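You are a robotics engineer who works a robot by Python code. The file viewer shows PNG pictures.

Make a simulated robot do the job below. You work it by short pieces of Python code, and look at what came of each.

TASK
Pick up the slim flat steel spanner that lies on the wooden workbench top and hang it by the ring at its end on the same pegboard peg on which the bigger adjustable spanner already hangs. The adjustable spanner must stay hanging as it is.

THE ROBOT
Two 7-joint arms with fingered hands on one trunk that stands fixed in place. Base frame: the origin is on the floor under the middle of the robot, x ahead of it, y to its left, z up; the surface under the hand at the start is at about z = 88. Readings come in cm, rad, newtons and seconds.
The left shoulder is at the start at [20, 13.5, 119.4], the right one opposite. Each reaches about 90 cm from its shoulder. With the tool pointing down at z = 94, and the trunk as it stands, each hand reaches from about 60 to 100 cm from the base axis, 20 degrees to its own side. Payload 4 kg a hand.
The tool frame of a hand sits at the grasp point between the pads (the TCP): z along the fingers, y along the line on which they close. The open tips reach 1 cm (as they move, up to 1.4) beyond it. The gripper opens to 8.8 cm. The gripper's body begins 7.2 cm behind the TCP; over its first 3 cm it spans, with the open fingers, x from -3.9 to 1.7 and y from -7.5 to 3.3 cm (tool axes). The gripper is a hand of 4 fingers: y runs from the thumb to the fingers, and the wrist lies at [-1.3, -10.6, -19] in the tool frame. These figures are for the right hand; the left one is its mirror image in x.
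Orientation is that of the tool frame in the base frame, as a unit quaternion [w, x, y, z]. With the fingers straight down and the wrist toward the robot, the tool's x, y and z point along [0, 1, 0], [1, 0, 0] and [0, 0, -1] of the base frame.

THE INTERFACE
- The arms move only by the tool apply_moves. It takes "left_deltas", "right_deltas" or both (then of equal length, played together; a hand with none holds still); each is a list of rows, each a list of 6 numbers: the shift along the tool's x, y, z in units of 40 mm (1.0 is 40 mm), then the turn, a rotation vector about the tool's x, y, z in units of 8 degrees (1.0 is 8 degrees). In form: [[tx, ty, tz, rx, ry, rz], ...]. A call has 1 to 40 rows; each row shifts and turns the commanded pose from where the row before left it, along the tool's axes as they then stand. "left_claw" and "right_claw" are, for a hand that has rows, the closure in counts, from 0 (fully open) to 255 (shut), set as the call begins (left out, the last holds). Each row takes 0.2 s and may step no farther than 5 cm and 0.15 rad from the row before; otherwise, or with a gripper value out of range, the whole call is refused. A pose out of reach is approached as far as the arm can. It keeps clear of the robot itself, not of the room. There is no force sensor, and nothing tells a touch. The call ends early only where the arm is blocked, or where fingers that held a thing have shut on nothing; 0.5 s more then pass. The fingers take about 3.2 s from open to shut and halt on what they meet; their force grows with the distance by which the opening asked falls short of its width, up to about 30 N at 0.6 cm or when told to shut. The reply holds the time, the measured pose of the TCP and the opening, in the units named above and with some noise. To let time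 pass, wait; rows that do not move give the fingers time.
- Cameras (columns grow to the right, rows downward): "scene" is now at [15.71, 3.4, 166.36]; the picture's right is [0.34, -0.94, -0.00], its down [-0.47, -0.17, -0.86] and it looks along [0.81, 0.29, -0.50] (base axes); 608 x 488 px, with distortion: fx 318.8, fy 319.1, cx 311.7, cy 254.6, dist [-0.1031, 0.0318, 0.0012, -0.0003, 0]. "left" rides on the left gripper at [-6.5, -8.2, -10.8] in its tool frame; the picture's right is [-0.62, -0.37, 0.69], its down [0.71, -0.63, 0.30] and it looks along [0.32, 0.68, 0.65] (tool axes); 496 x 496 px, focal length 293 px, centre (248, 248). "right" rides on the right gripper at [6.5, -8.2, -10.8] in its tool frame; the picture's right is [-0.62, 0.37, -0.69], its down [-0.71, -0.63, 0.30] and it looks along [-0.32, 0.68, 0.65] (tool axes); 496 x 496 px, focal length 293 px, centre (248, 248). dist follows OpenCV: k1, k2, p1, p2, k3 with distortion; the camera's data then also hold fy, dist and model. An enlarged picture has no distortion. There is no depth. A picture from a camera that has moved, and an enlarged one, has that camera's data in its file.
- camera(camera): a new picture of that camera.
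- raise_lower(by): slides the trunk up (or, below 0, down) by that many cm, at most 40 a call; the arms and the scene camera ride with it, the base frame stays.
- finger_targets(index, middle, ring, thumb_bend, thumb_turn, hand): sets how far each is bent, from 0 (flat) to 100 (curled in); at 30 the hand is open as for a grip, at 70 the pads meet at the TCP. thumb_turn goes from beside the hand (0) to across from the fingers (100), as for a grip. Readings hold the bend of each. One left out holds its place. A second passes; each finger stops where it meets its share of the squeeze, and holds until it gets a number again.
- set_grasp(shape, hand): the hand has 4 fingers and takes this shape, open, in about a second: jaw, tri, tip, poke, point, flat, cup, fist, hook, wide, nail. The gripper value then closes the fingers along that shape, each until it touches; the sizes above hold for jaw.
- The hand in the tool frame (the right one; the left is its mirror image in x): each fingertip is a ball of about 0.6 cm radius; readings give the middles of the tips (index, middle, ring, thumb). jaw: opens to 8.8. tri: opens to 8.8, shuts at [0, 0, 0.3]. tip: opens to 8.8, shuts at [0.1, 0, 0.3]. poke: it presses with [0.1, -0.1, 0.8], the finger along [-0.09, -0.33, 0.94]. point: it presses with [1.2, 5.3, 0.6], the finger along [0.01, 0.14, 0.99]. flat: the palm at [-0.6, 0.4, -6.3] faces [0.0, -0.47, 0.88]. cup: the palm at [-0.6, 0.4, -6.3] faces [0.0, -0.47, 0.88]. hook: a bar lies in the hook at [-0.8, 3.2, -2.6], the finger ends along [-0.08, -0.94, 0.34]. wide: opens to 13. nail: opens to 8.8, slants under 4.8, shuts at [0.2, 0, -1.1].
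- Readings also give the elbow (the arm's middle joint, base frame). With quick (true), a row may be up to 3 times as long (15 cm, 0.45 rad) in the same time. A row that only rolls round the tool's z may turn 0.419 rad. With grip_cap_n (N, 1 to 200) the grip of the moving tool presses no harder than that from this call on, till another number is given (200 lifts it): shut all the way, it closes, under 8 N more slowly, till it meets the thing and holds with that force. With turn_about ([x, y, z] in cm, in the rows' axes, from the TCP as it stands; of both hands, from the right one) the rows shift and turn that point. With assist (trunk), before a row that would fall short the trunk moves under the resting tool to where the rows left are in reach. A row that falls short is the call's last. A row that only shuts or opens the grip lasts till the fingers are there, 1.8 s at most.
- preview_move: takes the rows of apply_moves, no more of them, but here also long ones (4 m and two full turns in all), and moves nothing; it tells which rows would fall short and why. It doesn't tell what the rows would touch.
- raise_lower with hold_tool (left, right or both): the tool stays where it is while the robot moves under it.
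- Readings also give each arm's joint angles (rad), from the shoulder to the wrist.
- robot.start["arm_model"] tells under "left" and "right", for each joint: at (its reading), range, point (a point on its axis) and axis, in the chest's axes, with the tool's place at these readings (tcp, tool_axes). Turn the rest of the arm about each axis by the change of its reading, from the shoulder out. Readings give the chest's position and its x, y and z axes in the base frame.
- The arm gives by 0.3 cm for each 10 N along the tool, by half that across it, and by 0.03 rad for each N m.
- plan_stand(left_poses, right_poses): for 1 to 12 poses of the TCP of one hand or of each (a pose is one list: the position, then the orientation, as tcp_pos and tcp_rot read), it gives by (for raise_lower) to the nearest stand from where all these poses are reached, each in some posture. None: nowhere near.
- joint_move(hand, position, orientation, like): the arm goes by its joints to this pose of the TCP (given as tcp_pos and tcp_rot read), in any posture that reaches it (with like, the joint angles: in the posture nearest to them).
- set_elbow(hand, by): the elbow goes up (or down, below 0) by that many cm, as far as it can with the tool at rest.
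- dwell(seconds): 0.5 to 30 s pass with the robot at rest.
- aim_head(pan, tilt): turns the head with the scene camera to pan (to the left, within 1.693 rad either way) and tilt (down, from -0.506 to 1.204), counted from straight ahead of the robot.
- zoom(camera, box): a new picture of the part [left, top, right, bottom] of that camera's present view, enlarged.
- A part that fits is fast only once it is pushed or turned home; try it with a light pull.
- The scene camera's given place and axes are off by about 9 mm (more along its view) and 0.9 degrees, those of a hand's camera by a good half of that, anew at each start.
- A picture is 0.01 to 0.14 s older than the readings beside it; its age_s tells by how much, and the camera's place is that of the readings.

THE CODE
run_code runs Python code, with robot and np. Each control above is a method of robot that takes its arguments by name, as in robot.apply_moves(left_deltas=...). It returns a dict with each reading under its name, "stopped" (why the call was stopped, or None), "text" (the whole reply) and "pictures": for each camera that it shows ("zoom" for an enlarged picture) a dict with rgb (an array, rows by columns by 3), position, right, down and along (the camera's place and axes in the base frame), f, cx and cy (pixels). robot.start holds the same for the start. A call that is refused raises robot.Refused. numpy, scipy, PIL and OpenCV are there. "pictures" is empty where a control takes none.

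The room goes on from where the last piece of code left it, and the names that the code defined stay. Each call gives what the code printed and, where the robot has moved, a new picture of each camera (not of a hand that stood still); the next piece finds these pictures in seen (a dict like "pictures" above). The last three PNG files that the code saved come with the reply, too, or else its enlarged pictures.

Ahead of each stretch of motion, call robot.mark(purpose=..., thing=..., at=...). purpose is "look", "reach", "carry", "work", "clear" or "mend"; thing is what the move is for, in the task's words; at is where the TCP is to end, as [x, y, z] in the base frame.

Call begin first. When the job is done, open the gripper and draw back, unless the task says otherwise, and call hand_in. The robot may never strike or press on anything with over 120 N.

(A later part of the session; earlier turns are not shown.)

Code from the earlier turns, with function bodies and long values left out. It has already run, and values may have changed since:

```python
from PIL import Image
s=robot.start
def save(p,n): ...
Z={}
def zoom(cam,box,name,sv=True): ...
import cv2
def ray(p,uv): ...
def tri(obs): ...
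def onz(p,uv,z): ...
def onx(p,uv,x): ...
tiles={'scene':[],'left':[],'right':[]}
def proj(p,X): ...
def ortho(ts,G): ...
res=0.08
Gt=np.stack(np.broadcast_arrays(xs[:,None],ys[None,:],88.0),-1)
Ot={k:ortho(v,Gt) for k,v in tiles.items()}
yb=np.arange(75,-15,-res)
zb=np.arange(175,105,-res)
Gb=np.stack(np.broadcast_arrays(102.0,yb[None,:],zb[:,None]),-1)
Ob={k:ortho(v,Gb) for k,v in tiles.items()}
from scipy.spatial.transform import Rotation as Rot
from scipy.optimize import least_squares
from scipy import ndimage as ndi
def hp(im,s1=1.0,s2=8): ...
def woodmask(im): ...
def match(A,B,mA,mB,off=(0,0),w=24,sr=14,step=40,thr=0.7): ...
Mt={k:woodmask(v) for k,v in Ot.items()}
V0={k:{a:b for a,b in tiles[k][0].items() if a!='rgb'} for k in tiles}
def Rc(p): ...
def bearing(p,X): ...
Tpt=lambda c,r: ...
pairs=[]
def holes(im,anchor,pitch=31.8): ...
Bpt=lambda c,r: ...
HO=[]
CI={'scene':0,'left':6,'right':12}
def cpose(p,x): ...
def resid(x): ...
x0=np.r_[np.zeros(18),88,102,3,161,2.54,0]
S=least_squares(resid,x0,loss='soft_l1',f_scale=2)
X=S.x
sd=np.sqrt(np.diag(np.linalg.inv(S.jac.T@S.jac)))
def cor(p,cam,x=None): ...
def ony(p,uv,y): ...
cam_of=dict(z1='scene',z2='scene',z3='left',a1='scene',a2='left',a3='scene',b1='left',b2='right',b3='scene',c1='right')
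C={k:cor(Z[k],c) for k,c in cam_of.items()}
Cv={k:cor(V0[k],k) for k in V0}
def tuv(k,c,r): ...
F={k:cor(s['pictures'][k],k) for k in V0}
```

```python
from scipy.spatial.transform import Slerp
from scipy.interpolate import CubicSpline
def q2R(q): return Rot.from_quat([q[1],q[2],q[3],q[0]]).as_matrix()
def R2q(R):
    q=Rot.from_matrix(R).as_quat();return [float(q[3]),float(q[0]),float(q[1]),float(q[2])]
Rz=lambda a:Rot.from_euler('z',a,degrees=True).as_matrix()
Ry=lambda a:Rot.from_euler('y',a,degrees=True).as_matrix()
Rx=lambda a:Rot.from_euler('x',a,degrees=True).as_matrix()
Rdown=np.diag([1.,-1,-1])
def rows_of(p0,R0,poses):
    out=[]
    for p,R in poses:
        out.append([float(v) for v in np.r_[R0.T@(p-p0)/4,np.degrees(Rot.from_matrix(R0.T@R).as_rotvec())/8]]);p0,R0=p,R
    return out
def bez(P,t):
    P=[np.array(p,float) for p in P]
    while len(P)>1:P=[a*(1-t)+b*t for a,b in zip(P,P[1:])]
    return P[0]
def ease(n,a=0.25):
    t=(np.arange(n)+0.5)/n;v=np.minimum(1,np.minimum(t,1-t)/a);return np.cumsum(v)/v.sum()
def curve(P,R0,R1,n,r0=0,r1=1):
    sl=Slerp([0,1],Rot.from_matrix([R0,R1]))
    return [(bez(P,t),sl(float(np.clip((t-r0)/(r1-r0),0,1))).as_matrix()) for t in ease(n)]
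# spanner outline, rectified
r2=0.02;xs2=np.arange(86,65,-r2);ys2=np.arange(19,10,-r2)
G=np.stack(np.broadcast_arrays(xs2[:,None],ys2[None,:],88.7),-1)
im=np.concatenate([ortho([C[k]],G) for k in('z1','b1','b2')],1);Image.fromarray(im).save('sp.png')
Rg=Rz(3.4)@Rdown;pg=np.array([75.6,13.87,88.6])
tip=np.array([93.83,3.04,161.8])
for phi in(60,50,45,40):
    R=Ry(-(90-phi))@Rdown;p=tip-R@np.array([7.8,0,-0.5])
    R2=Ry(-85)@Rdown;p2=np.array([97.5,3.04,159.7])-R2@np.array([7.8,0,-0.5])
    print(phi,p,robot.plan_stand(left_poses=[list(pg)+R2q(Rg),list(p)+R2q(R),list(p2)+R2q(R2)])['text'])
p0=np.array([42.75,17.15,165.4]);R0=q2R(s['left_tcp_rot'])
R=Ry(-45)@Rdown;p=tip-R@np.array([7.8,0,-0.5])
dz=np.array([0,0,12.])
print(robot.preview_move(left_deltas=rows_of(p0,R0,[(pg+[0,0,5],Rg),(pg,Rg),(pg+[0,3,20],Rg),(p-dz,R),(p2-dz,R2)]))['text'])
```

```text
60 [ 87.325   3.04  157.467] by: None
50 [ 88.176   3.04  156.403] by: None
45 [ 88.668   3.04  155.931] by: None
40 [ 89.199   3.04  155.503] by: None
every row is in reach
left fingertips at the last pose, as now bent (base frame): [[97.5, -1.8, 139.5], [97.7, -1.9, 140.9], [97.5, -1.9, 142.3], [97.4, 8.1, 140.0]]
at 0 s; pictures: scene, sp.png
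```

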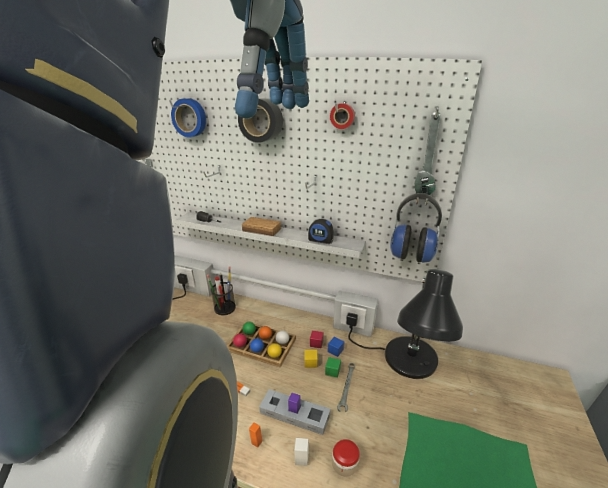

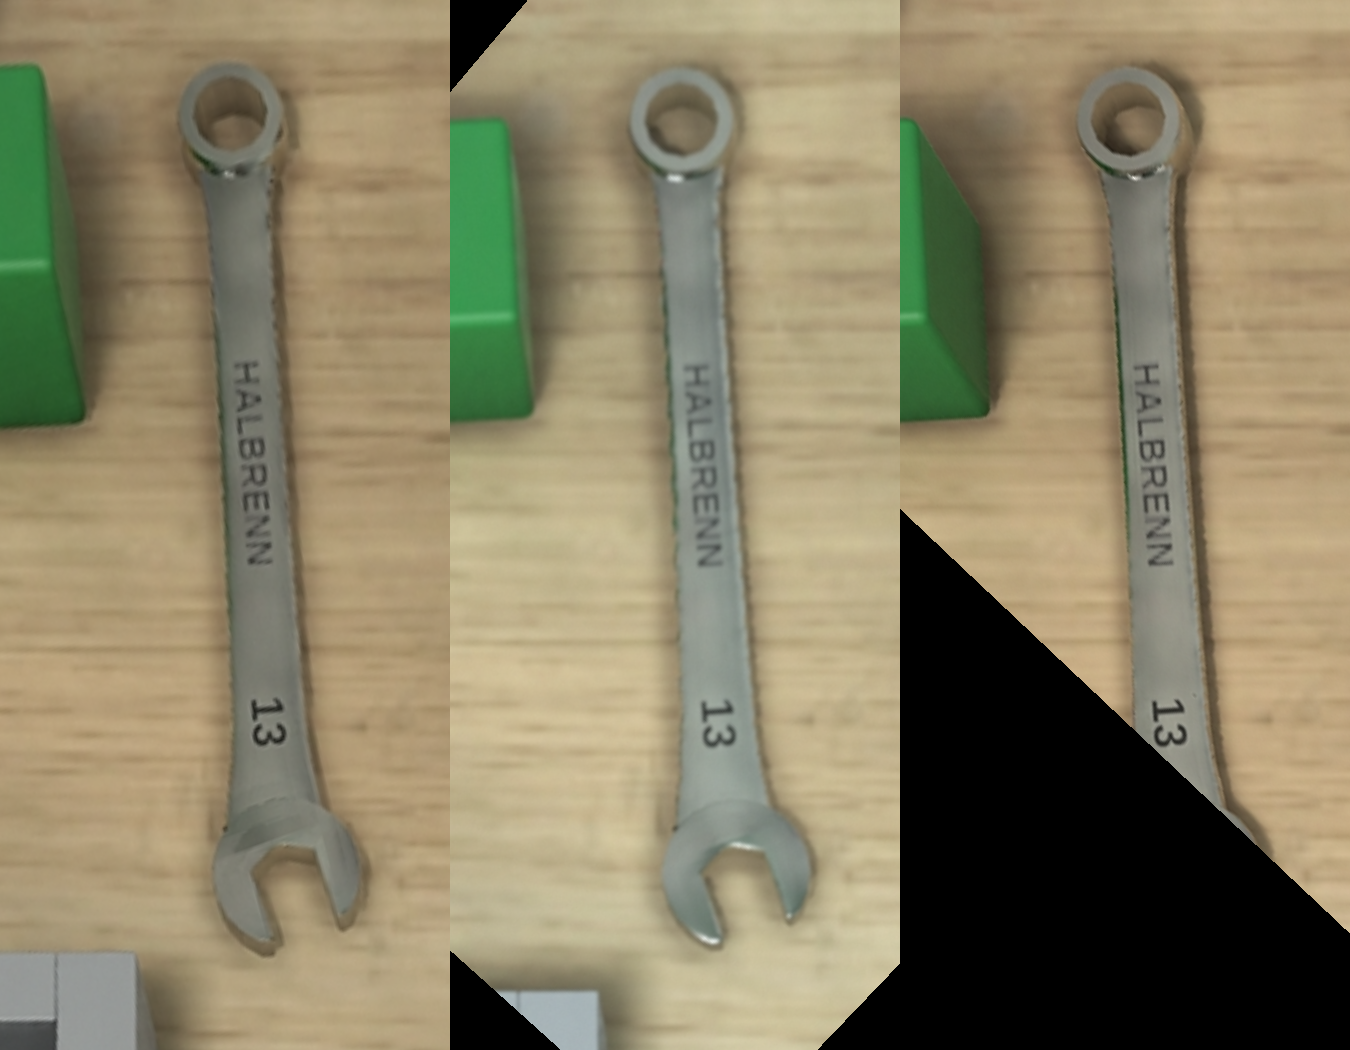

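```python
am=s['arm_model']['left']
AP=np.array(am['point']);AA=np.array(am['axis']);AA/=np.linalg.norm(AA,axis=1)[:,None];AT=np.array(am['at']);RG=np.array(am['range'])
def fk(q,chest=np.array([20.14,0.11,119.4])):
    R=np.eye(3);t=np.zeros(3);pts=[]
    for i in range(7):
        pts.append(R@AP[i]+t+chest)
        Ri=Rot.from_rotvec(AA[i]*(q[i]-AT[i])).as_matrix();t=t+R@(AP[i]-Ri@AP[i]);R=R@Ri
    return R@np.array(am['tcp'])+t+chest,R@np.array(am['tool_axes']).T,np.array(pts)
for e in(0.035,0.1,0.2,0.3,0.4,0.5,0.6,0.7,0.9):
    q=AT.copy();q[3]=e;pts=fk(q)[2];print(e,np.linalg.norm(pts[5]-pts[1]))
for phi in(60,55,50,45,40):
    R=Ry(-(90-phi))@Rdown;p=tip+np.array([-.5,0,.866])*1.5-R@np.array([7.8,0,-0.5])
    w=p+R@np.array([1.3,-10.6,-19]);print(phi,p,w,np.linalg.norm(w-[20,13.6,131.4]))
    print(robot.preview_move(left_deltas=rows_of(p0,R0,[(pg+[0,0,5],Rg),(pg,Rg),(pg+[0,3,20],Rg),(p-dz,R)]))['text'][:200])
    print(robot.plan_stand(left_poses=[list(p)+R2q(R)])['text'])
print(robot.plan_stand(left_poses=[list(pg)+R2q(Rg)])['text'],robot.plan_stand(left_poses=[list(p2)+R2q(R2)])['text'])
print(robot.preview_move(left_deltas=rows_of(p0,R0,[(pg-dz,Rg)]))['text'][:200])
```

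```text
0.035 68.11601097822118
0.1 68.28222094500802
0.2 68.397565720716
0.3 68.34254957409577
0.4 68.11731146308826
0.5 67.72242033551522
0.6 67.15887387301795
0.7 66.42809629874574
0.9 64.4726579005157
60 [ 86.575   3.04  158.766] [ 78.201  13.64  175.87 ] 73.2458973564217
left hand would fall short: row 4 (row 4: the arm is stretched; short by 9.6 cm and 0.105 rad; the last pose is in reach with the trunk moved by 10.0 cm; with assist the robot looks for a place from w
by: None
55 [ 86.977   3.04  158.216] [ 77.144  13.64  174.525] 71.59084706303061
left hand would fall short: row 4 (row 4: the arm is stretched; short by 6.8 cm and 0.105 rad; the last pose is in reach with the trunk moved by 10.0 cm; with assist the robot looks for a place from w
by: None
50 [ 87.426   3.04  157.702] [ 76.209  13.64  173.093] 69.98393043512338
left hand would fall short: row 4 (row 4: the arm is stretched; short by 3.6 cm and 0.052 rad; the last pose is in reach with the trunk moved by 5.0 cm; with assist the robot looks for a place from wh
by: None
45 [ 87.918   3.04  157.23 ] [ 75.402  13.64  171.584] 68.44118855709866
left hand would fall short: row 4 (row 4: the arm is stretched; short by 0.4 cm and 0.0 rad; another posture of the arm reaches the last pose; with assist the robot looks for a place from which the ro
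by: None
40 [ 88.449   3.04  156.802] [ 74.73   13.64  170.011] 66.9791906169791
every row is in reach
left fingertips at the last pose, as now bent (base frame): [[88.3, -1.8, 144.4], [89.2, -1.9, 145.4], [89.9, -2.0, 146.7], [88.5, 8.1, 144.9]]
by: None
by: -10.0 by: 10.0
every row is in reach
left fingertips at the last pose, as now bent (base frame): [[75.5, 9.1, 76.5], [76.9, 9.1, 76.4], [78.3, 9.2, 76.7], [75.4, 19.0, 76.6]]
at 0 s; pictures: scene
```

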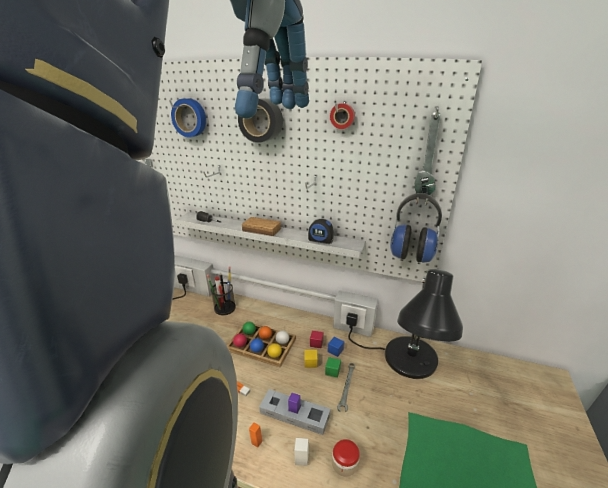

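```python
def show(r):
    print(r['stopped'],{k:r[k] for k in r if k.startswith('left') or k in('time','chest position','trunk travel left (down, up)')})
cmd=[p0.copy(),R0.copy()]
def go(poses,**kw):
    global last
    r=robot.apply_moves(left_deltas=rows_of(cmd[0],cmd[1],poses),**kw)
    cmd[0],cmd[1]=np.array(poses[-1][0]),np.array(poses[-1][1]);last=r;show(r)
    print('err',np.array(r['left_tcp_pos'])-cmd[0],np.degrees(Rot.from_matrix(q2R(r['left_tcp_rot'])@cmd[1].T).as_rotvec()))
    return r
ph=pg+np.array([0,0,5.5])
path=curve([p0,[58,22,150],[75.6,16,120],ph],R0,Rg,26,0,0.75)
print(max(np.linalg.norm(r[:3])*4 for r in rows_of(p0,R0,path)),max(np.linalg.norm(r[3:])*8 for r in rows_of(p0,R0,path)))
t=robot.preview_move(left_deltas=rows_of(p0,R0,path))['text'];print(t)
if t.startswith('every'):
    robot.mark(purpose='reach',thing='slim flat steel spanner',at=[float(v) for v in pg])
    show(robot.set_grasp(shape='nail',hand='left'))
    r=go(path,left_claw=180)
```

```text
4.377094041394114 5.909715436474642
every row is in reach
left fingertips at the last pose, as now bent (base frame): [[75.4, 9.1, 94.0], [76.8, 9.0, 93.9], [78.2, 9.1, 94.2], [75.4, 19.0, 94.1]]
None {'time': 0.9, 'left_tcp_pos': [42.75, 17.07, 165.35], 'left_tcp_rot': [0.0, 0.707, 0.707, -0.002], 'left_finger_gap': 8.76, 'left_shape': 'nail', 'left_bend': [31.0, 90.0, 92.0, 33.0, 97.0], 'left_fingertips': [[-0.18, 4.91, 0.19], [0.68, -0.26, -3.49], [2.02, -0.62, -4.21], [-0.01, -4.99, 0.02]], 'left_joint angles': [0.005, -0.141, -0.223, 0.71, 0.119, 1.937, -0.159], 'left_elbow': [18.62, 14.43, 155.77], 'trunk travel left (down, up)': [-64.9, 12.1], 'chest position': [20.14, 0.11, 119.4]}
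None {'time': 7.2, 'left_tcp_pos': [75.77, 13.98, 94.29], 'left_tcp_rot': [-0.001, 1.0, 0.03, -0.002], 'left_finger_gap': 2.6, 'left_shape': 'nail', 'left_bend': [69.0, 93.0, 95.0, 50.0, 100.0], 'left_fingertips': [[-0.16, 1.84, -0.99], [0.69, -0.18, -3.94], [2.14, -0.62, -4.56], [-0.22, -1.99, -1.2]], 'left_joint angles': [0.068, 1.052, -0.211, 1.358, 0.963, 1.1, -2.314], 'left_elbow': [53.05, 16.39, 133.99], "left joints allow a turn about the tool's z of": [1.396, -6.283], 'trunk travel left (down, up)': [-64.9, 12.1], 'chest position': [20.15, 0.02, 119.39]}
err [0.17 0.11 0.19] [0.108 0.232 0.037]
at 7 s; pictures: scene, left
```

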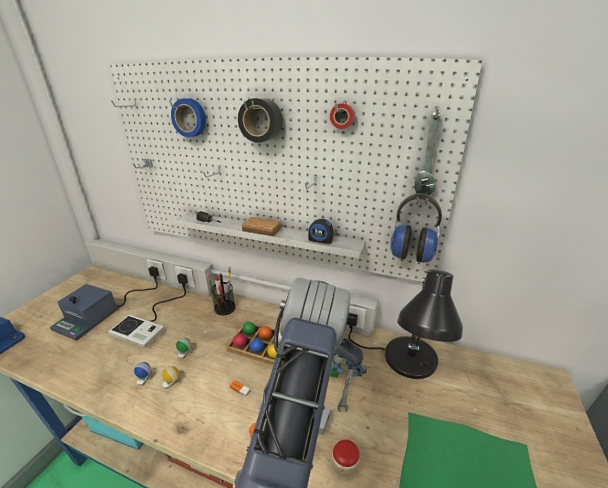

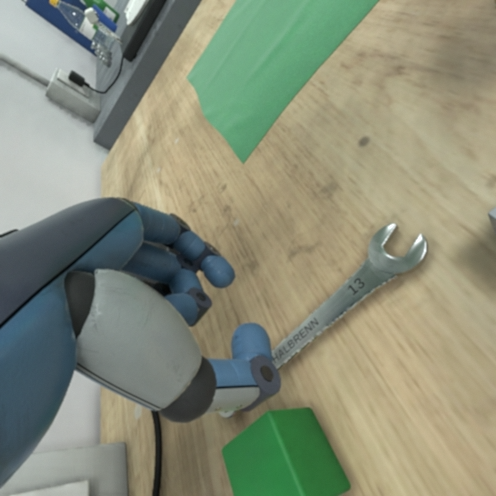

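```python
def meta(p,cam):
    q={a:b for a,b in p.items() if a!='rgb'};q['cam']=cam;return q
r_h=r
T1=[robot.zoom(camera='left',box=[l,t,l+190,t+190])['pictures']['zoom'] for l in(130,306) for t in(0,153,306)]
V1=meta(T1[0],'left');print(V1,meta(seen['left'],'left'))
O1=ortho([cor(p,'left') for p in T1],Gt+np.array([0,0,0.11]))
Image.fromarray(O1[200:750,400:1100]).save('o1.png')
zoom('left',[180,230,330,400],'e1');zoom('scene',[320,335,385,415],'e2')
```

```text
{'position': array([ 68.78,  21.77, 105.18]), 'right': array([-0.644,  0.332, -0.689]), 'down': array([ 0.674,  0.672, -0.306]), 'along': array([ 0.362, -0.662, -0.657]), 'f': 763.7, 'cx': 308.0, 'cy': 647.4, 'age_s': 0.026, 'cam': 'left'} {'position': array([ 68.78,  21.77, 105.18]), 'right': array([-0.644,  0.332, -0.689]), 'down': array([ 0.674,  0.672, -0.306]), 'along': array([ 0.362, -0.662, -0.657]), 'f': 292.6, 'cx': 248.0, 'cy': 248.0, 'age_s': 0.026, 'cam': 'left'}
e1 853.6 227.6 52.5 (496, 496, 3)
e2 1842.2 61.5 -466.8 (486, 608, 3)
at 7 s; pictures: o1.png, e1.png, e2.png
```

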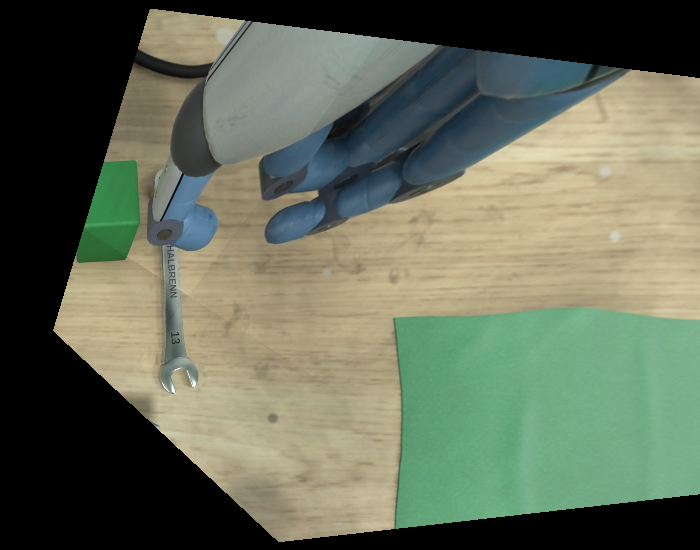

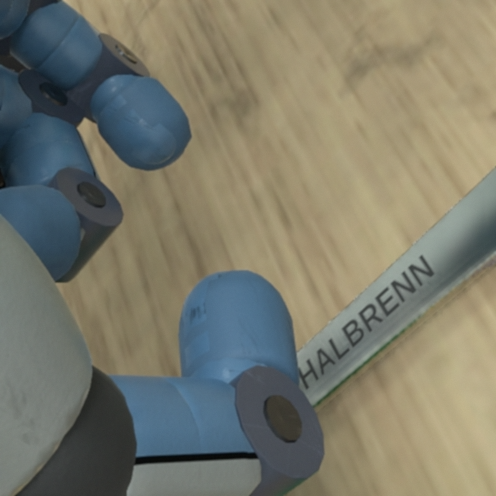

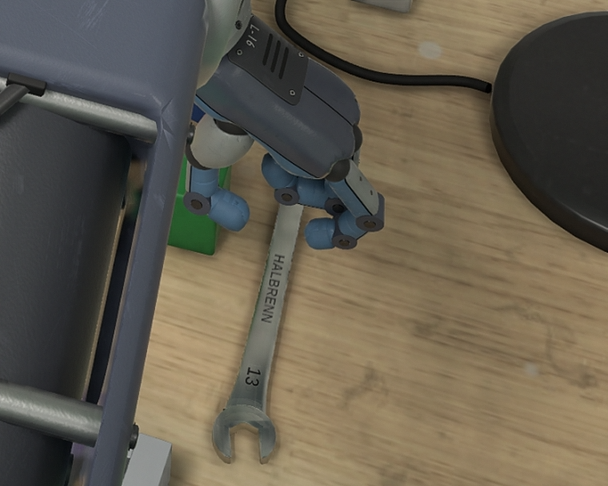

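```python
def Tz(c,r,z): return np.stack([115-r*res,60-c*res,z+0*r],-1)
zt=X[18];Gz=Gt+np.array([0,0,zt-88])
Oc={k:ortho([cor(p,k) for p in tiles[k]],Gz) for k in tiles}
O1=ortho([dict(cor(p,'left'),rgb=cv2.GaussianBlur(p['rgb'],(0,0),0.8)) for p in T1],Gz)
V1['id']=1
for k in V0: V0[k]['id']=0 if k=='left' else None
pairs=pairs[:3]
for k in('scene','left','right'):
    m=match(O1,Oc[k],woodmask(O1),woodmask(Oc[k]),w=18,sr=12,step=24,thr=0.65);print(k,len(m),np.mean(m[:,2:4]-m[:,:2],0)*res)
    pairs.append((V1,bearing(cor(V1,'left'),Tz(m[:,0],m[:,1],zt)),V0[k],bearing(cor(V0[k],k),Tz(m[:,2],m[:,3],zt))))
NV=10
def cpose(p,x):
    i=CI[p['cam']];R=Rc(p);o,R=p['position']+R@x[i:i+3],R@Rot.from_rotvec(x[i+3:i+6]).as_matrix()
    j=p.get('id')
    if j is not None and len(x)>24:
        e=x[24+6*j:30+6*j];o=o+e[:3];R=Rot.from_rotvec(e[3:]).as_matrix()@R
    return o,R
def resid2(x): return np.r_[resid(x),(x[24:].reshape(-1,6)/np.array([.05,.05,.05,.001,.001,.001])).ravel()]
def solve():
    global X,S
    x0=np.r_[X,np.zeros(24+6*NV-len(X))]
    S=least_squares(resid2,x0,loss='soft_l1',f_scale=2,x_scale='jac');X=S.x
    sd=np.sqrt(np.diag(np.linalg.inv(S.jac.T@S.jac)))
    print(X[:18].reshape(3,6),X[18:24]);print(sd[:18].reshape(3,6),sd[18:24]);print(np.std(S.fun[21:]))
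solve()
C={k:cor(Z[k],c) for k,c in cam_of.items()}
print('ring',tri([(C['z1'],(310,119)),(C['b1'],(93,128)),(C['b2'],(306,143))]))
print('13',tri([(C['z1'],(266,314)),(C['b1'],(317,313)),(C['b2'],(22,322))]))
e1,e2=cor(Z['e1'],'left'),cor(Z['e2'],'scene')
Ph,Rh=np.array(r_h['left_tcp_pos']),q2R(r_h['left_tcp_rot'])
from PIL import ImageDraw
def over(p,pts,name,rad=0.6,col='red'):
    im=Image.fromarray(p['rgb']);d=ImageDraw.Draw(im)
    for P in pts:
        u,v=proj(p,P);rr=rad*p['f']/((P-p['position'])@p['along']);d.ellipse([u-rr,v-rr,u+rr,v+rr],outline=col)
    im.save(name)
tips=[Ph+Rh@np.array(t) for t in r_h['left_fingertips']]
over(e1,tips,'e1o.png');over(e2,tips,'e2o.png')
G=np.stack(np.broadcast_arrays(xs2[:,None],ys2[None,:],X[18]+0.58),-1)
im=np.concatenate([ortho([C['z1']],G),ortho([C['b2']],G),ortho([cor(dict(p,id=1),'left') for p in T1],G)],1);Image.fromarray(im).save('sp.png')
```

```text
scene 134 [0.759 0.296]
left 108 [0.74  0.305]
right 108 [0.789 0.289]
[[-0.61  -1.089 -0.298  0.004  0.003 -0.009]
 [ 0.45  -0.144  0.695  0.004  0.005 -0.006]
 [ 0.245 -0.465  0.242 -0.001  0.     0.001]] [ 87.921 102.65    3.18  161.518   2.541   0.005]
[[0.132 0.219 0.15  0.    0.003 0.002]
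 [0.184 0.1   0.176 0.002 0.001 0.002]
 [0.184 0.113 0.181 0.002 0.001 0.002]] [0.25  0.087 0.158 0.249 0.003 0.003]
0.2702194601622045
ring (array([83.946, 14.488, 88.822]), array([0.029, 0.044, 0.018]))
13 (array([72.046, 13.793, 88.408]), array([0.033, 0.043, 0.03 ]))
at 7 s; pictures: e1o.png, e2o.png, sp.png
```

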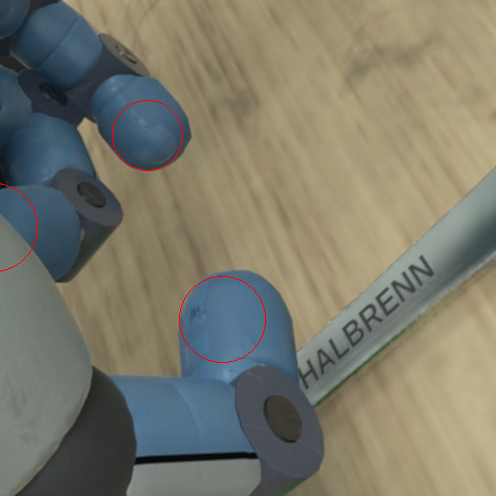

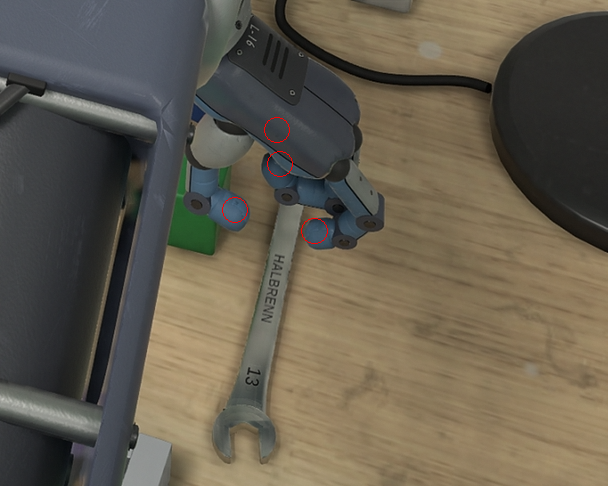

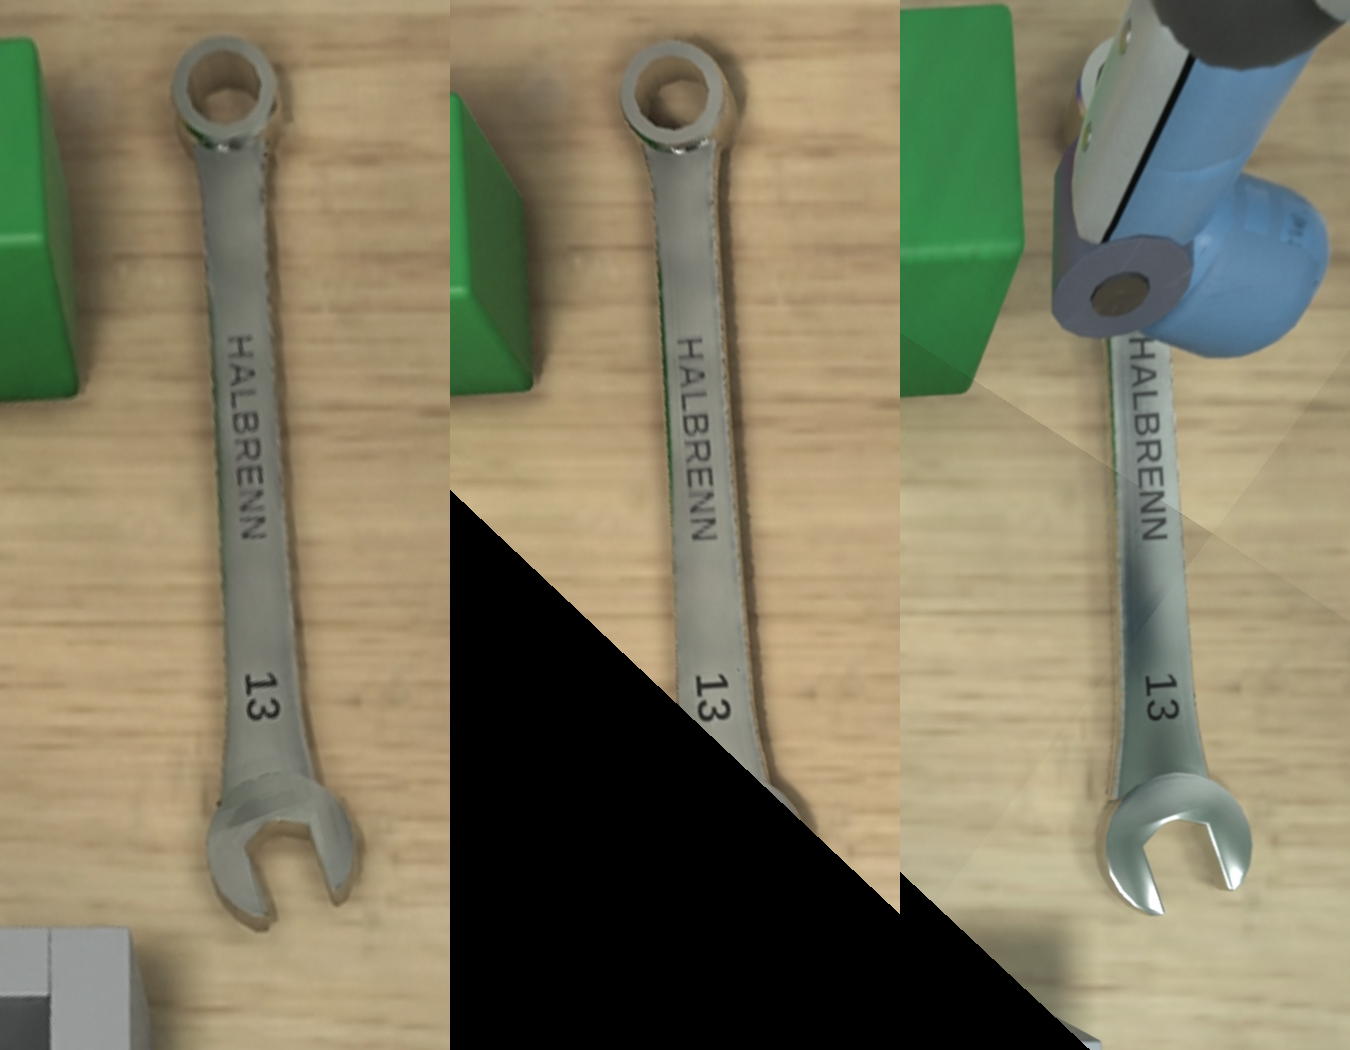

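```python
for n,a,b in(('index dip',(127,56),(344,242)),('thumb ip',(283,418),(196,204))):
    P,e=tri([(e1,a),(e2,b)]);print(n,Rh.T@(P-Ph),e)
cmd[0]=cmd[0]+np.array([0.15,0.11,0.17])
pg=np.array([76.19,13.89,87.75])
robot.mark(purpose='reach',thing='slim flat steel spanner',at=[76.19,13.89,87.55])
r=go(curve([cmd[0],pg+[0,0,2.5],pg],cmd[1],Rg,8))
zoom('left',[190,225,340,375],'f1');zoom('scene',[320,350,375,415],'f2')
```

```text
index dip [-0.651  3.291 -1.292] [0.007 0.007]
thumb ip [-0.73  -3.807 -1.553] [0.001 0.001]
None {'time': 9.1, 'left_tcp_pos': [76.03, 13.83, 87.7], 'left_tcp_rot': [-0.001, 1.0, 0.03, -0.002], 'left_finger_gap': 2.6, 'left_shape': 'nail', 'left_bend': [69.0, 93.0, 95.0, 50.0, 100.0], 'left_fingertips': [[-0.16, 1.84, -0.99], [0.69, -0.18, -3.94], [2.14, -0.62, -4.56], [-0.22, -1.99, -1.2]], 'left_joint angles': [0.094, 1.196, -0.169, 1.279, 0.979, 1.038, -2.356], 'left_elbow': [54.36, 17.16, 129.22], "left joints allow a turn about the tool's z of": [1.396, -6.283], 'trunk travel left (down, up)': [-64.9, 12.1], 'chest position': [20.15, 0.02, 119.39]}
err [-0.16 -0.06 -0.05] [0.108 0.232 0.037]
f1 967.4 191.8 76.1 (496, 496, 3)
f2 2260.1 43.4 -681.1 (486, 608, 3)
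at 9 s; pictures: scene, left, f1.png, f2.png
```

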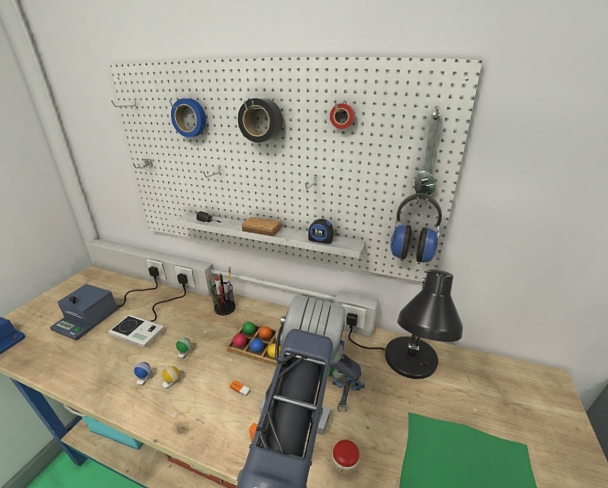

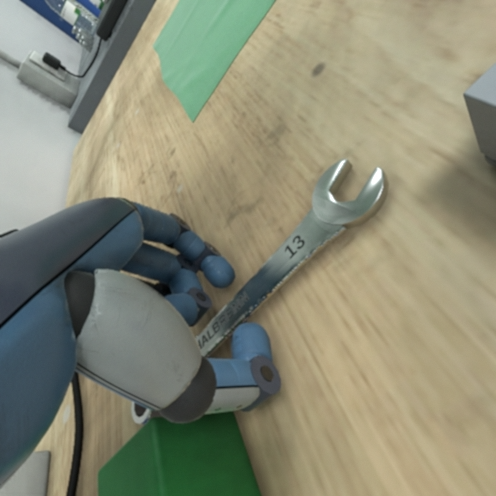

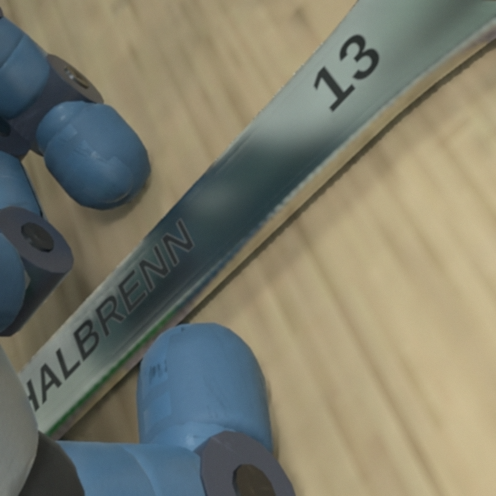

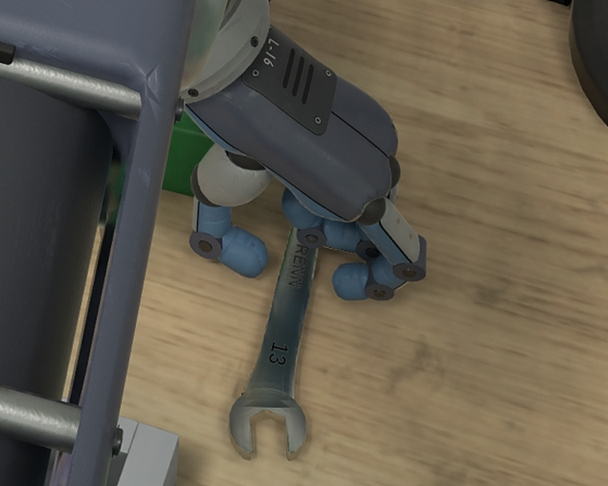

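```python
r_g=r
T2=[robot.zoom(camera='left',box=[l,t,l+190,t+190])['pictures']['zoom'] for l in(120,300) for t in(0,153,306)]
zoom('left',[275,140,400,265],'ref_open',sv=False);zoom('left',[105,375,185,455],'ref_ring')
V2=meta(T2[0],'left');V2['id']=2
def addtable(T,V,w=14,step=16):
    zt=X[18];Gz=Gt+np.array([0,0,zt-88])
    O=ortho([dict(cor(dict(p,id=V['id']),V['cam']),rgb=cv2.GaussianBlur(p['rgb'],(0,0),1.2)) for p in T],Gz)
    for k in('scene','left','right'):
        Ok=ortho([cor(dict(p,id=V0[k]['id']),k) for p in tiles[k]],Gz)
        m=match(O,Ok,woodmask(O),woodmask(Ok),w=w,sr=8,step=step,thr=0.65);print(k,len(m),np.mean(m[:,2:4]-m[:,:2],0)*res)
        pairs.append((V,bearing(cor(V,V['cam']),Tz(m[:,0],m[:,1],zt)),V0[k],bearing(cor(V0[k],k),Tz(m[:,2],m[:,3],zt))))
addtable(T2,V2)
def resid2(x): return np.r_[resid(x),(x[24:].reshape(-1,6)/np.array([.07,.07,.07,.001,.001,.001])).ravel()]
solve();print(X[24:42].reshape(-1,6))
Pg,Rgm=np.array(r_g['left_tcp_pos']),q2R(r_g['left_tcp_rot'])
for V,rr in((V1,r_h),(V2,r_g),(V0['left'],s)):
    print(q2R(rr['left_tcp_rot']).T@(V['position']-rr['left_tcp_pos']))
tips=[Pg+Rgm@np.array(t) for t in r_g['left_fingertips']];print(tips)
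over(cor(Z['f2'],'scene'),tips,'f2o.png')
p=zoom('right',[0,160,50,210],'f3',sv=False);over(cor(p,'right'),tips,'f3o.png')
```

```text
ref_open 1160.9 -107.1 428.5 (496, 496, 3)
ref_ring 1813.9 886.6 -787.4 (496, 496, 3)
scene 304 [-0.048  0.019]
left 193 [-0.052  0.029]
right 279 [-0.046  0.019]
[[-0.586 -1.056 -0.302  0.004  0.003 -0.009]
 [ 0.472 -0.165  0.682  0.004  0.005 -0.007]
 [ 0.265 -0.458  0.26  -0.001  0.     0.   ]] [ 87.917 102.628   3.129 161.494   2.54    0.005]
[[0.136 0.221 0.156 0.    0.003 0.002]
 [0.188 0.106 0.18  0.002 0.001 0.002]
 [0.187 0.117 0.185 0.002 0.001 0.002]] [0.252 0.095 0.163 0.251 0.003 0.003]
0.2951833541802728
[[-0.007  0.003 -0.034 -0.    -0.    -0.   ]
 [ 0.008 -0.055 -0.005  0.    -0.001 -0.   ]
 [-0.024  0.037  0.017 -0.     0.001  0.001]]
[ -6.553  -8.218 -10.847]
[ -6.424  -8.21  -10.857]
[ -6.536  -8.176 -10.969]
[array([75.985, 11.982, 88.687]), array([76.724, 14.044, 91.638]), array([78.147, 14.569, 92.253]), array([75.696, 15.801, 88.905])]
f3 2902.2 2460.2 873.0 (496, 496, 3)
at 9 s; pictures: ref_ring.png, f2o.png, f3o.png
```

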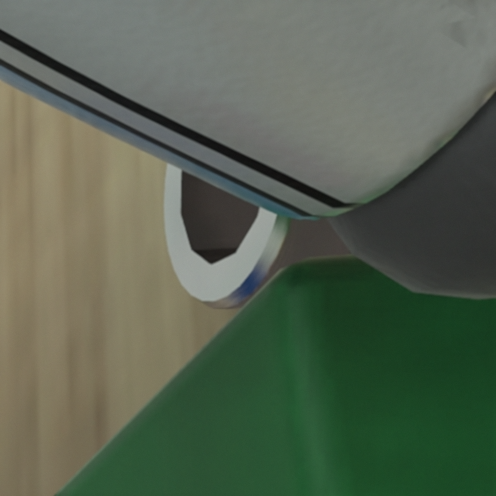

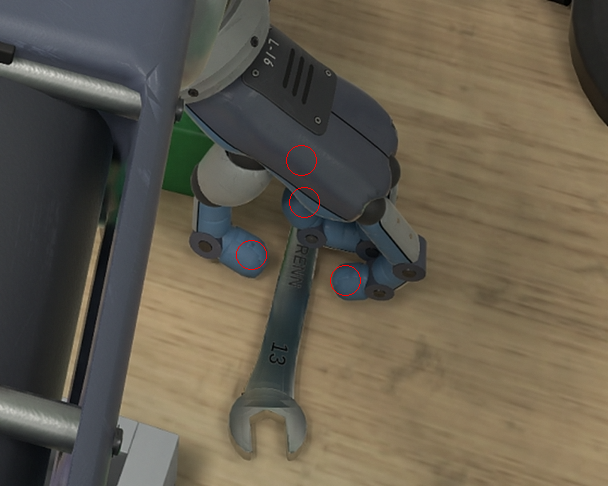

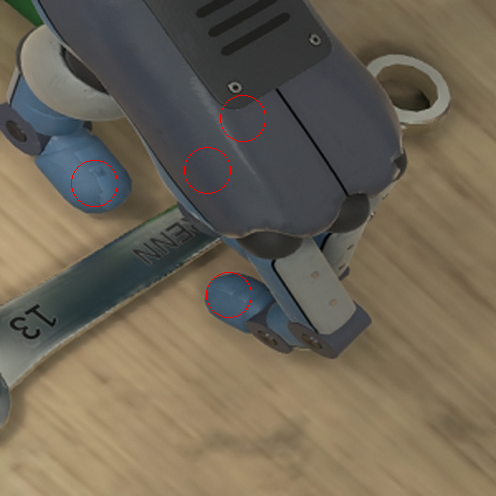

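```python
robot.mark(purpose='reach',thing='slim flat steel spanner',at=[76.19,13.89,87.45])
r=go([(cmd[0]+[0,0,-0.3],Rg)])
r=go([(cmd[0],Rg)]*3,left_claw=255,grip_cap_n=5)
zoom('left',[190,225,340,375],'g1');zoom('scene',[320,350,375,415],'g2')
```

```text
None {'time': 9.6, 'left_tcp_pos': [76.06, 13.93, 87.47], 'left_tcp_rot': [-0.001, 1.0, 0.03, -0.002], 'left_finger_gap': 2.6, 'left_shape': 'nail', 'left_bend': [70.0, 93.0, 95.0, 50.0, 100.0], 'left_fingertips': [[-0.06, 1.88, -1.13], [0.69, -0.18, -3.94], [2.14, -0.62, -4.56], [-0.22, -1.99, -1.2]], 'left_joint angles': [0.094, 1.199, -0.168, 1.278, 0.979, 1.037, -2.356], 'left_elbow': [54.51, 17.43, 129.19], "left joints allow a turn about the tool's z of": [1.396, -6.283], 'trunk travel left (down, up)': [-64.9, 12.1], 'chest position': [20.15, 0.02, 119.39]}
err [-0.13  0.04  0.02] [0.108 0.232 0.037]
None {'time': 11.5, 'left_tcp_pos': [76.08, 13.86, 87.49], 'left_tcp_rot': [-0.001, 1.0, 0.03, -0.002], 'left_finger_gap': 0.86, 'left_shape': 'nail', 'left_bend': [74.0, 98.0, 99.0, 50.0, 100.0], 'left_fingertips': [[-0.35, 0.86, -1.05], [0.71, -0.26, -4.44], [2.08, -0.6, -5.2], [-0.23, -1.27, -1.15]], 'left_joint angles': [0.096, 1.199, -0.168, 1.278, 0.979, 1.037, -2.356], 'left_elbow': [54.79, 17.3, 129.22], "left joints allow a turn about the tool's z of": [1.396, -6.283], 'trunk travel left (down, up)': [-64.9, 12.1], 'chest position': [20.15, 0.01, 119.39]}
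err [-0.11 -0.03  0.04] [0.108 0.232 0.037]
g1 967.4 191.8 76.1 (496, 496, 3)
g2 2260.1 43.4 -681.1 (486, 608, 3)
at 11 s; pictures: scene, left, g1.png, g2.png
```

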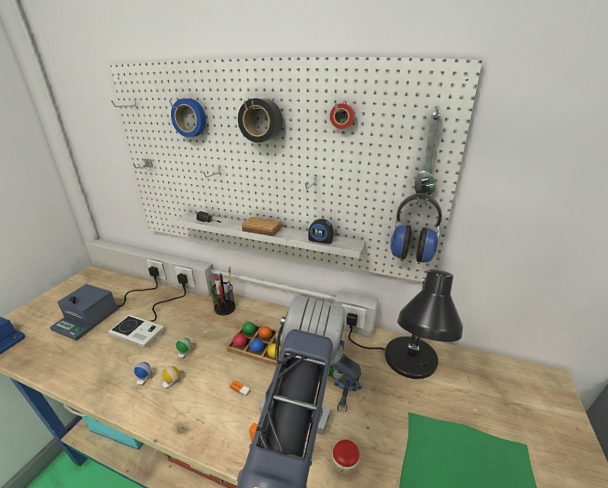

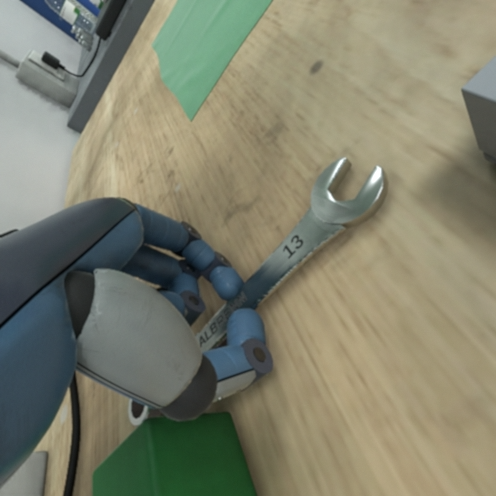

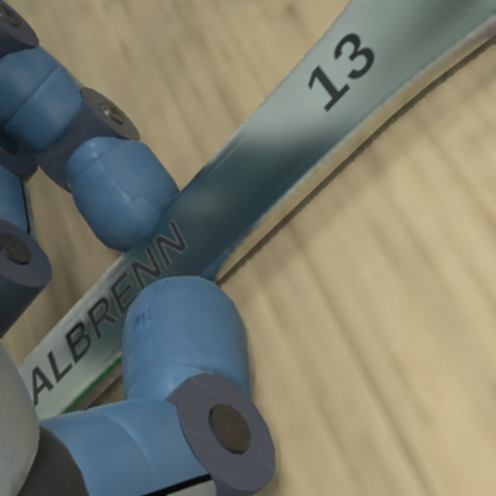

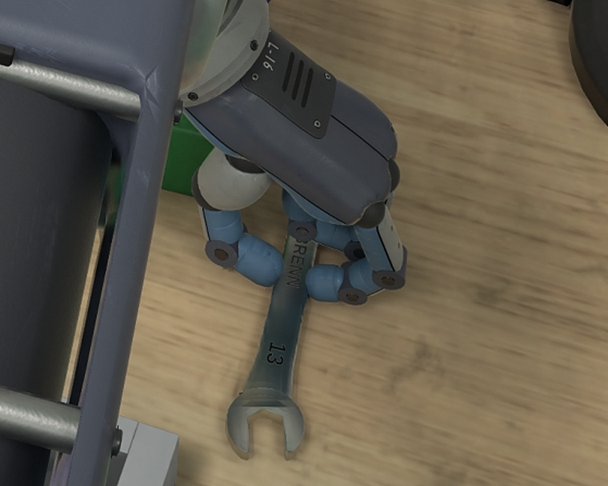

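```python
robot.mark(purpose='carry',thing='slim flat steel spanner',at=[76.19,13.89,92.0])
b=cmd[0].copy()
r=go([(b+[0,0,z],Rg) for z in(0.5,1.3,2.1,2.9,3.7,4.5)])
zoom('left',[110,140,410,440],'h1');zoom('scene',[320,345,375,410],'h2');zoom('right',[0,150,60,210],'h3')
```

```text
None {'time': 13.1, 'left_tcp_pos': [75.97, 13.89, 91.85], 'left_tcp_rot': [-0.001, 1.0, 0.03, -0.002], 'left_finger_gap': 0.66, 'left_shape': 'nail', 'left_bend': [74.0, 99.0, 100.0, 50.0, 100.0], 'left_fingertips': [[-0.25, 0.79, -0.99], [0.73, -0.33, -4.89], [2.1, -0.34, -5.43], [-0.15, -1.31, -1.13]], 'left_joint angles': [0.075, 1.105, -0.199, 1.326, 0.97, 1.08, -2.327], 'left_elbow': [53.81, 16.75, 132.34], "left joints allow a turn about the tool's z of": [1.396, -6.283], 'trunk travel left (down, up)': [-64.9, 12.1], 'chest position': [20.15, -0.03, 119.3]}
err [-0.22  0.   -0.1 ] [0.108 0.232 0.037]
h1 483.7 228.2 178.6 (496, 496, 3)
h2 2269.3 42.7 -647.8 (486, 608, 3)
h3 2418.5 2050.1 810.1 (496, 496, 3)
at 13 s; pictures: scene, left, h1.png, h2.png, h3.png
```

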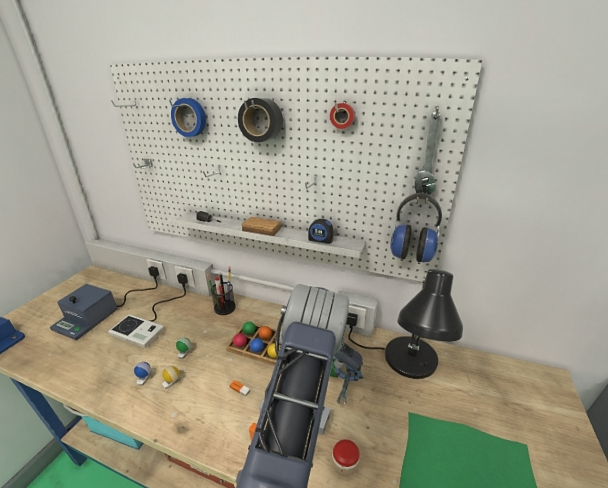

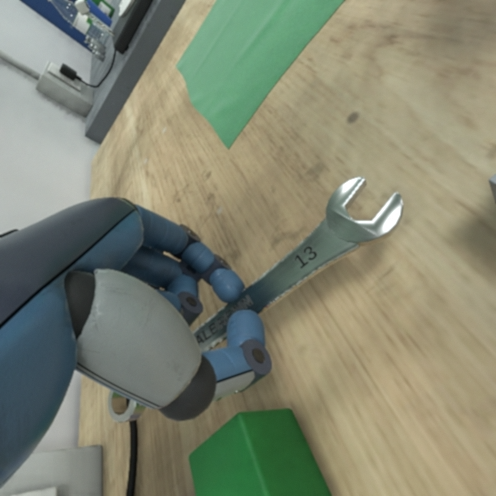

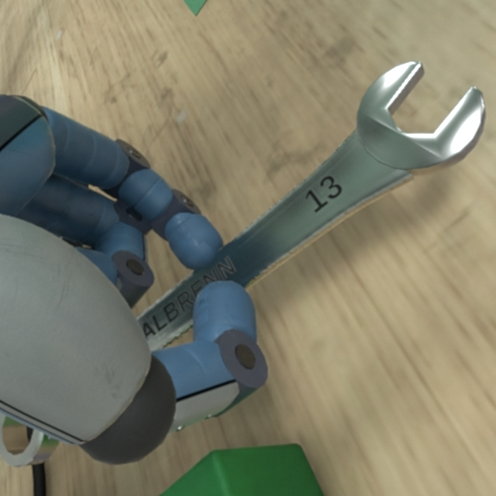

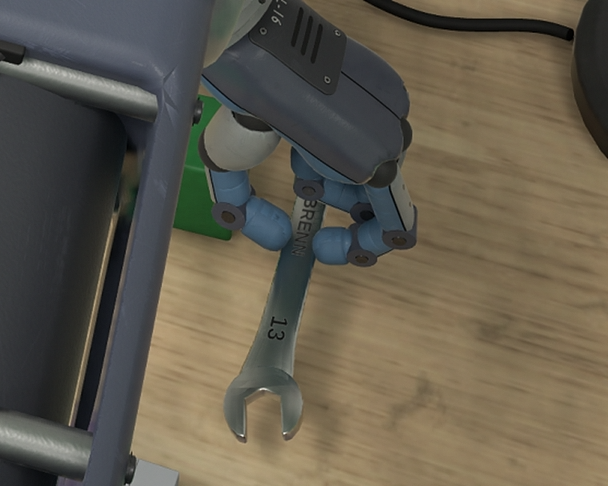

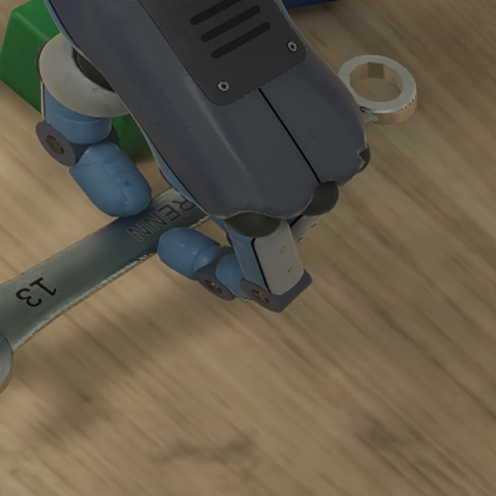

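```python
r_l=r
save(Z['ref_open'],'ref_open.png');zoom('left',[285,160,410,285],'i1');zoom('left',[90,370,160,440],'i2')
```

```text
i1 1160.9 -146.8 349.2 (496, 496, 3)
i2 2073.0 1119.5 -864.5 (496, 496, 3)
at 13 s; pictures: ref_open.png, i1.png, i2.png
```

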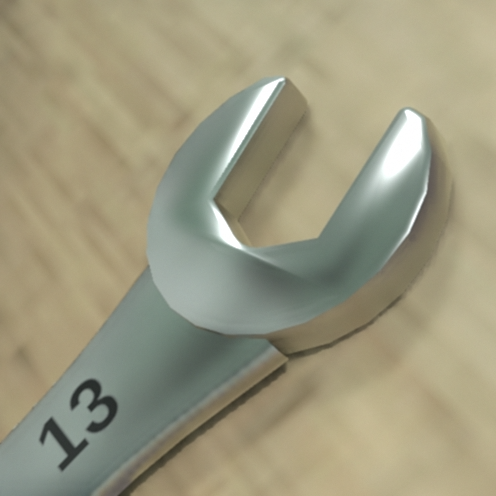

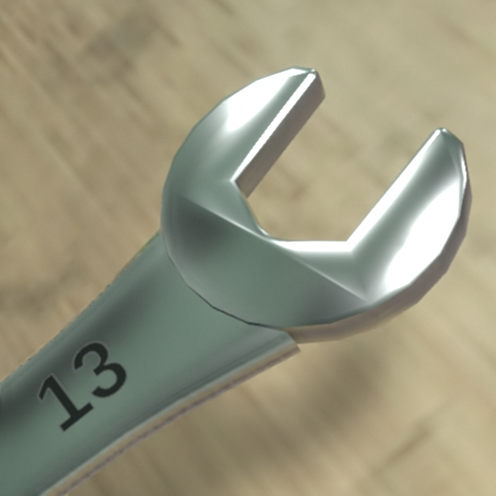

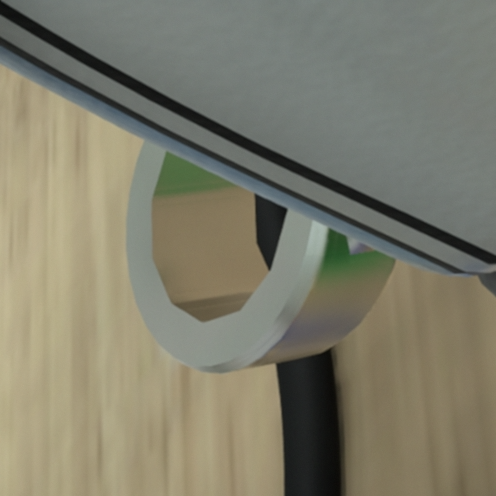

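```python
zoom('left',[190,255,290,355],'i3');zoom('scene',[328,366,368,408],'i4');zoom('right',[0,160,36,196],'i5')
```

```text
i3 1451.1 287.7 -34.7 (496, 496, 3)
i4 3486.1 -101.9 -1231.7 (486, 608, 3)
i5 4030.8 3416.9 1212.4 (496, 496, 3)
at 13 s; pictures: i3.png, i4.png, i5.png
```

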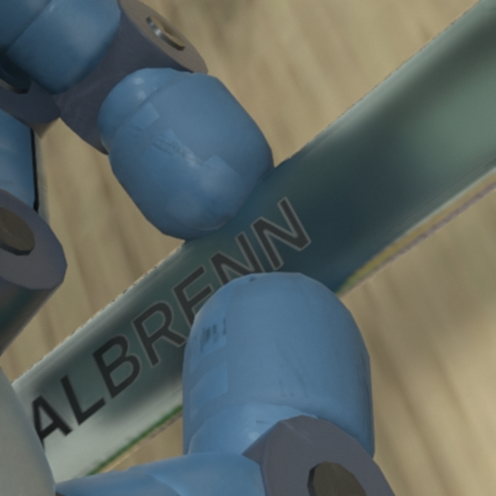

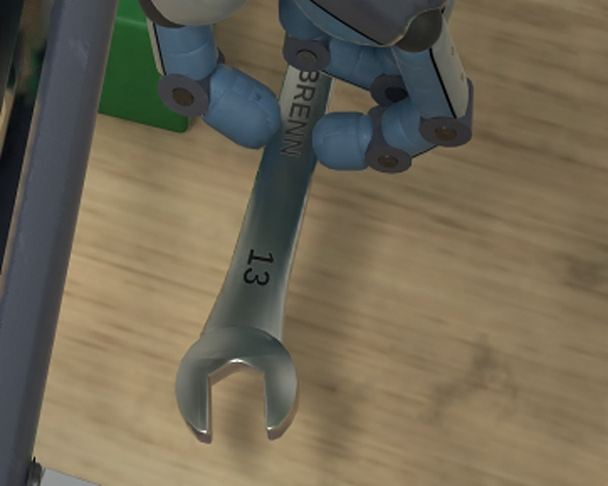

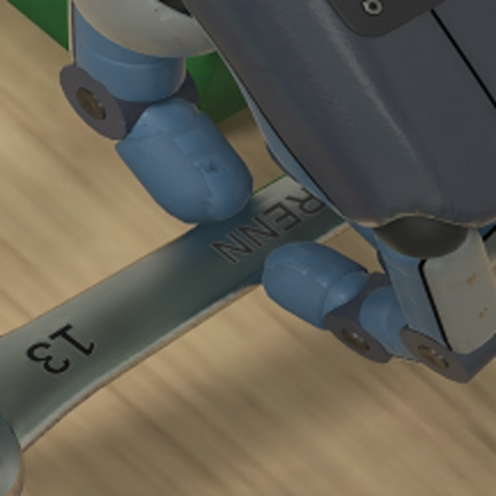

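```python
zt=X[18]
C={k:cor(dict(Z[k],id=0 if c=='left' else None),c) for k,c in dict(cam_of,d1='right',d2='scene',d3='scene').items()}
ro=cor(dict(Z['ref_open'],id=2),'left');rr_=cor(dict(Z['ref_ring'],id=2),'left')
Mw={}
for n,a,b in(('tipA',(284,78),(356,363)),('tipB',(407,108),(279,359)),('corA',(213,198),(346,289)),('corB',(318,238),(280,287)),('apex',(245,248),(318,273)),('foot',(60,469),(315,152))):
    P,e=tri([(ro,a),(C['d3'],b)]);o,d=ray(ro,a);P=o+d*((P-o)@d);Mw[n]=P;print(n,P,e)
P,e=tri([(C['d2'],(300,172)),(C['b1'],(93,128)),(C['d1'],(244,219))]);Mw['ring']=P;print('ring',P,e)
th=np.linspace(0,2*np.pi,48)
def circ(c,R,rad): return c+rad*(np.cos(th)[:,None]*R[:,0]+np.sin(th)[:,None]*R[:,1])
def draw(p,curves,name=None,pts=()):
    im=Image.fromarray(p['rgb']);d=ImageDraw.Draw(im)
    for cv,col in curves: d.line([tuple(u) for u in proj(p,cv)],fill=col)
    for P in pts:
        u,v=proj(p,P);d.ellipse([u-2,v-2,u+2,v+2],outline='red')
    if name: im.save(name)
    return np.array(im)
def ringc(c,R,t=0.85): return [(circ(c,R,0.72),'red'),(circ(c,R,1.05),'red'),(circ(c-R[:,2]*t,R,0.72),'yellow')]
Image.fromarray(np.concatenate([draw(p,ringc(P,np.eye(3)))[:486] for p in(rr_,C['d1'],C['d2'])],1)).save('ringref.png')
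```

```text
tipA [68.19  12.208 88.356] [0.024 0.024]
tipB [67.705 13.63  88.379] [0.002 0.002]
corA [69.5   12.784 88.455] [0.001 0.001]
corB [69.065 14.042 88.399] [0.039 0.039]
apex [69.616 13.447 88.319] [0.058 0.058]
foot [72.467 14.033 88.519] [0.141 0.141]
ring [83.93  14.418 88.801] [0.009 0.007 0.005]
at 13 s; pictures: ringref.png
```

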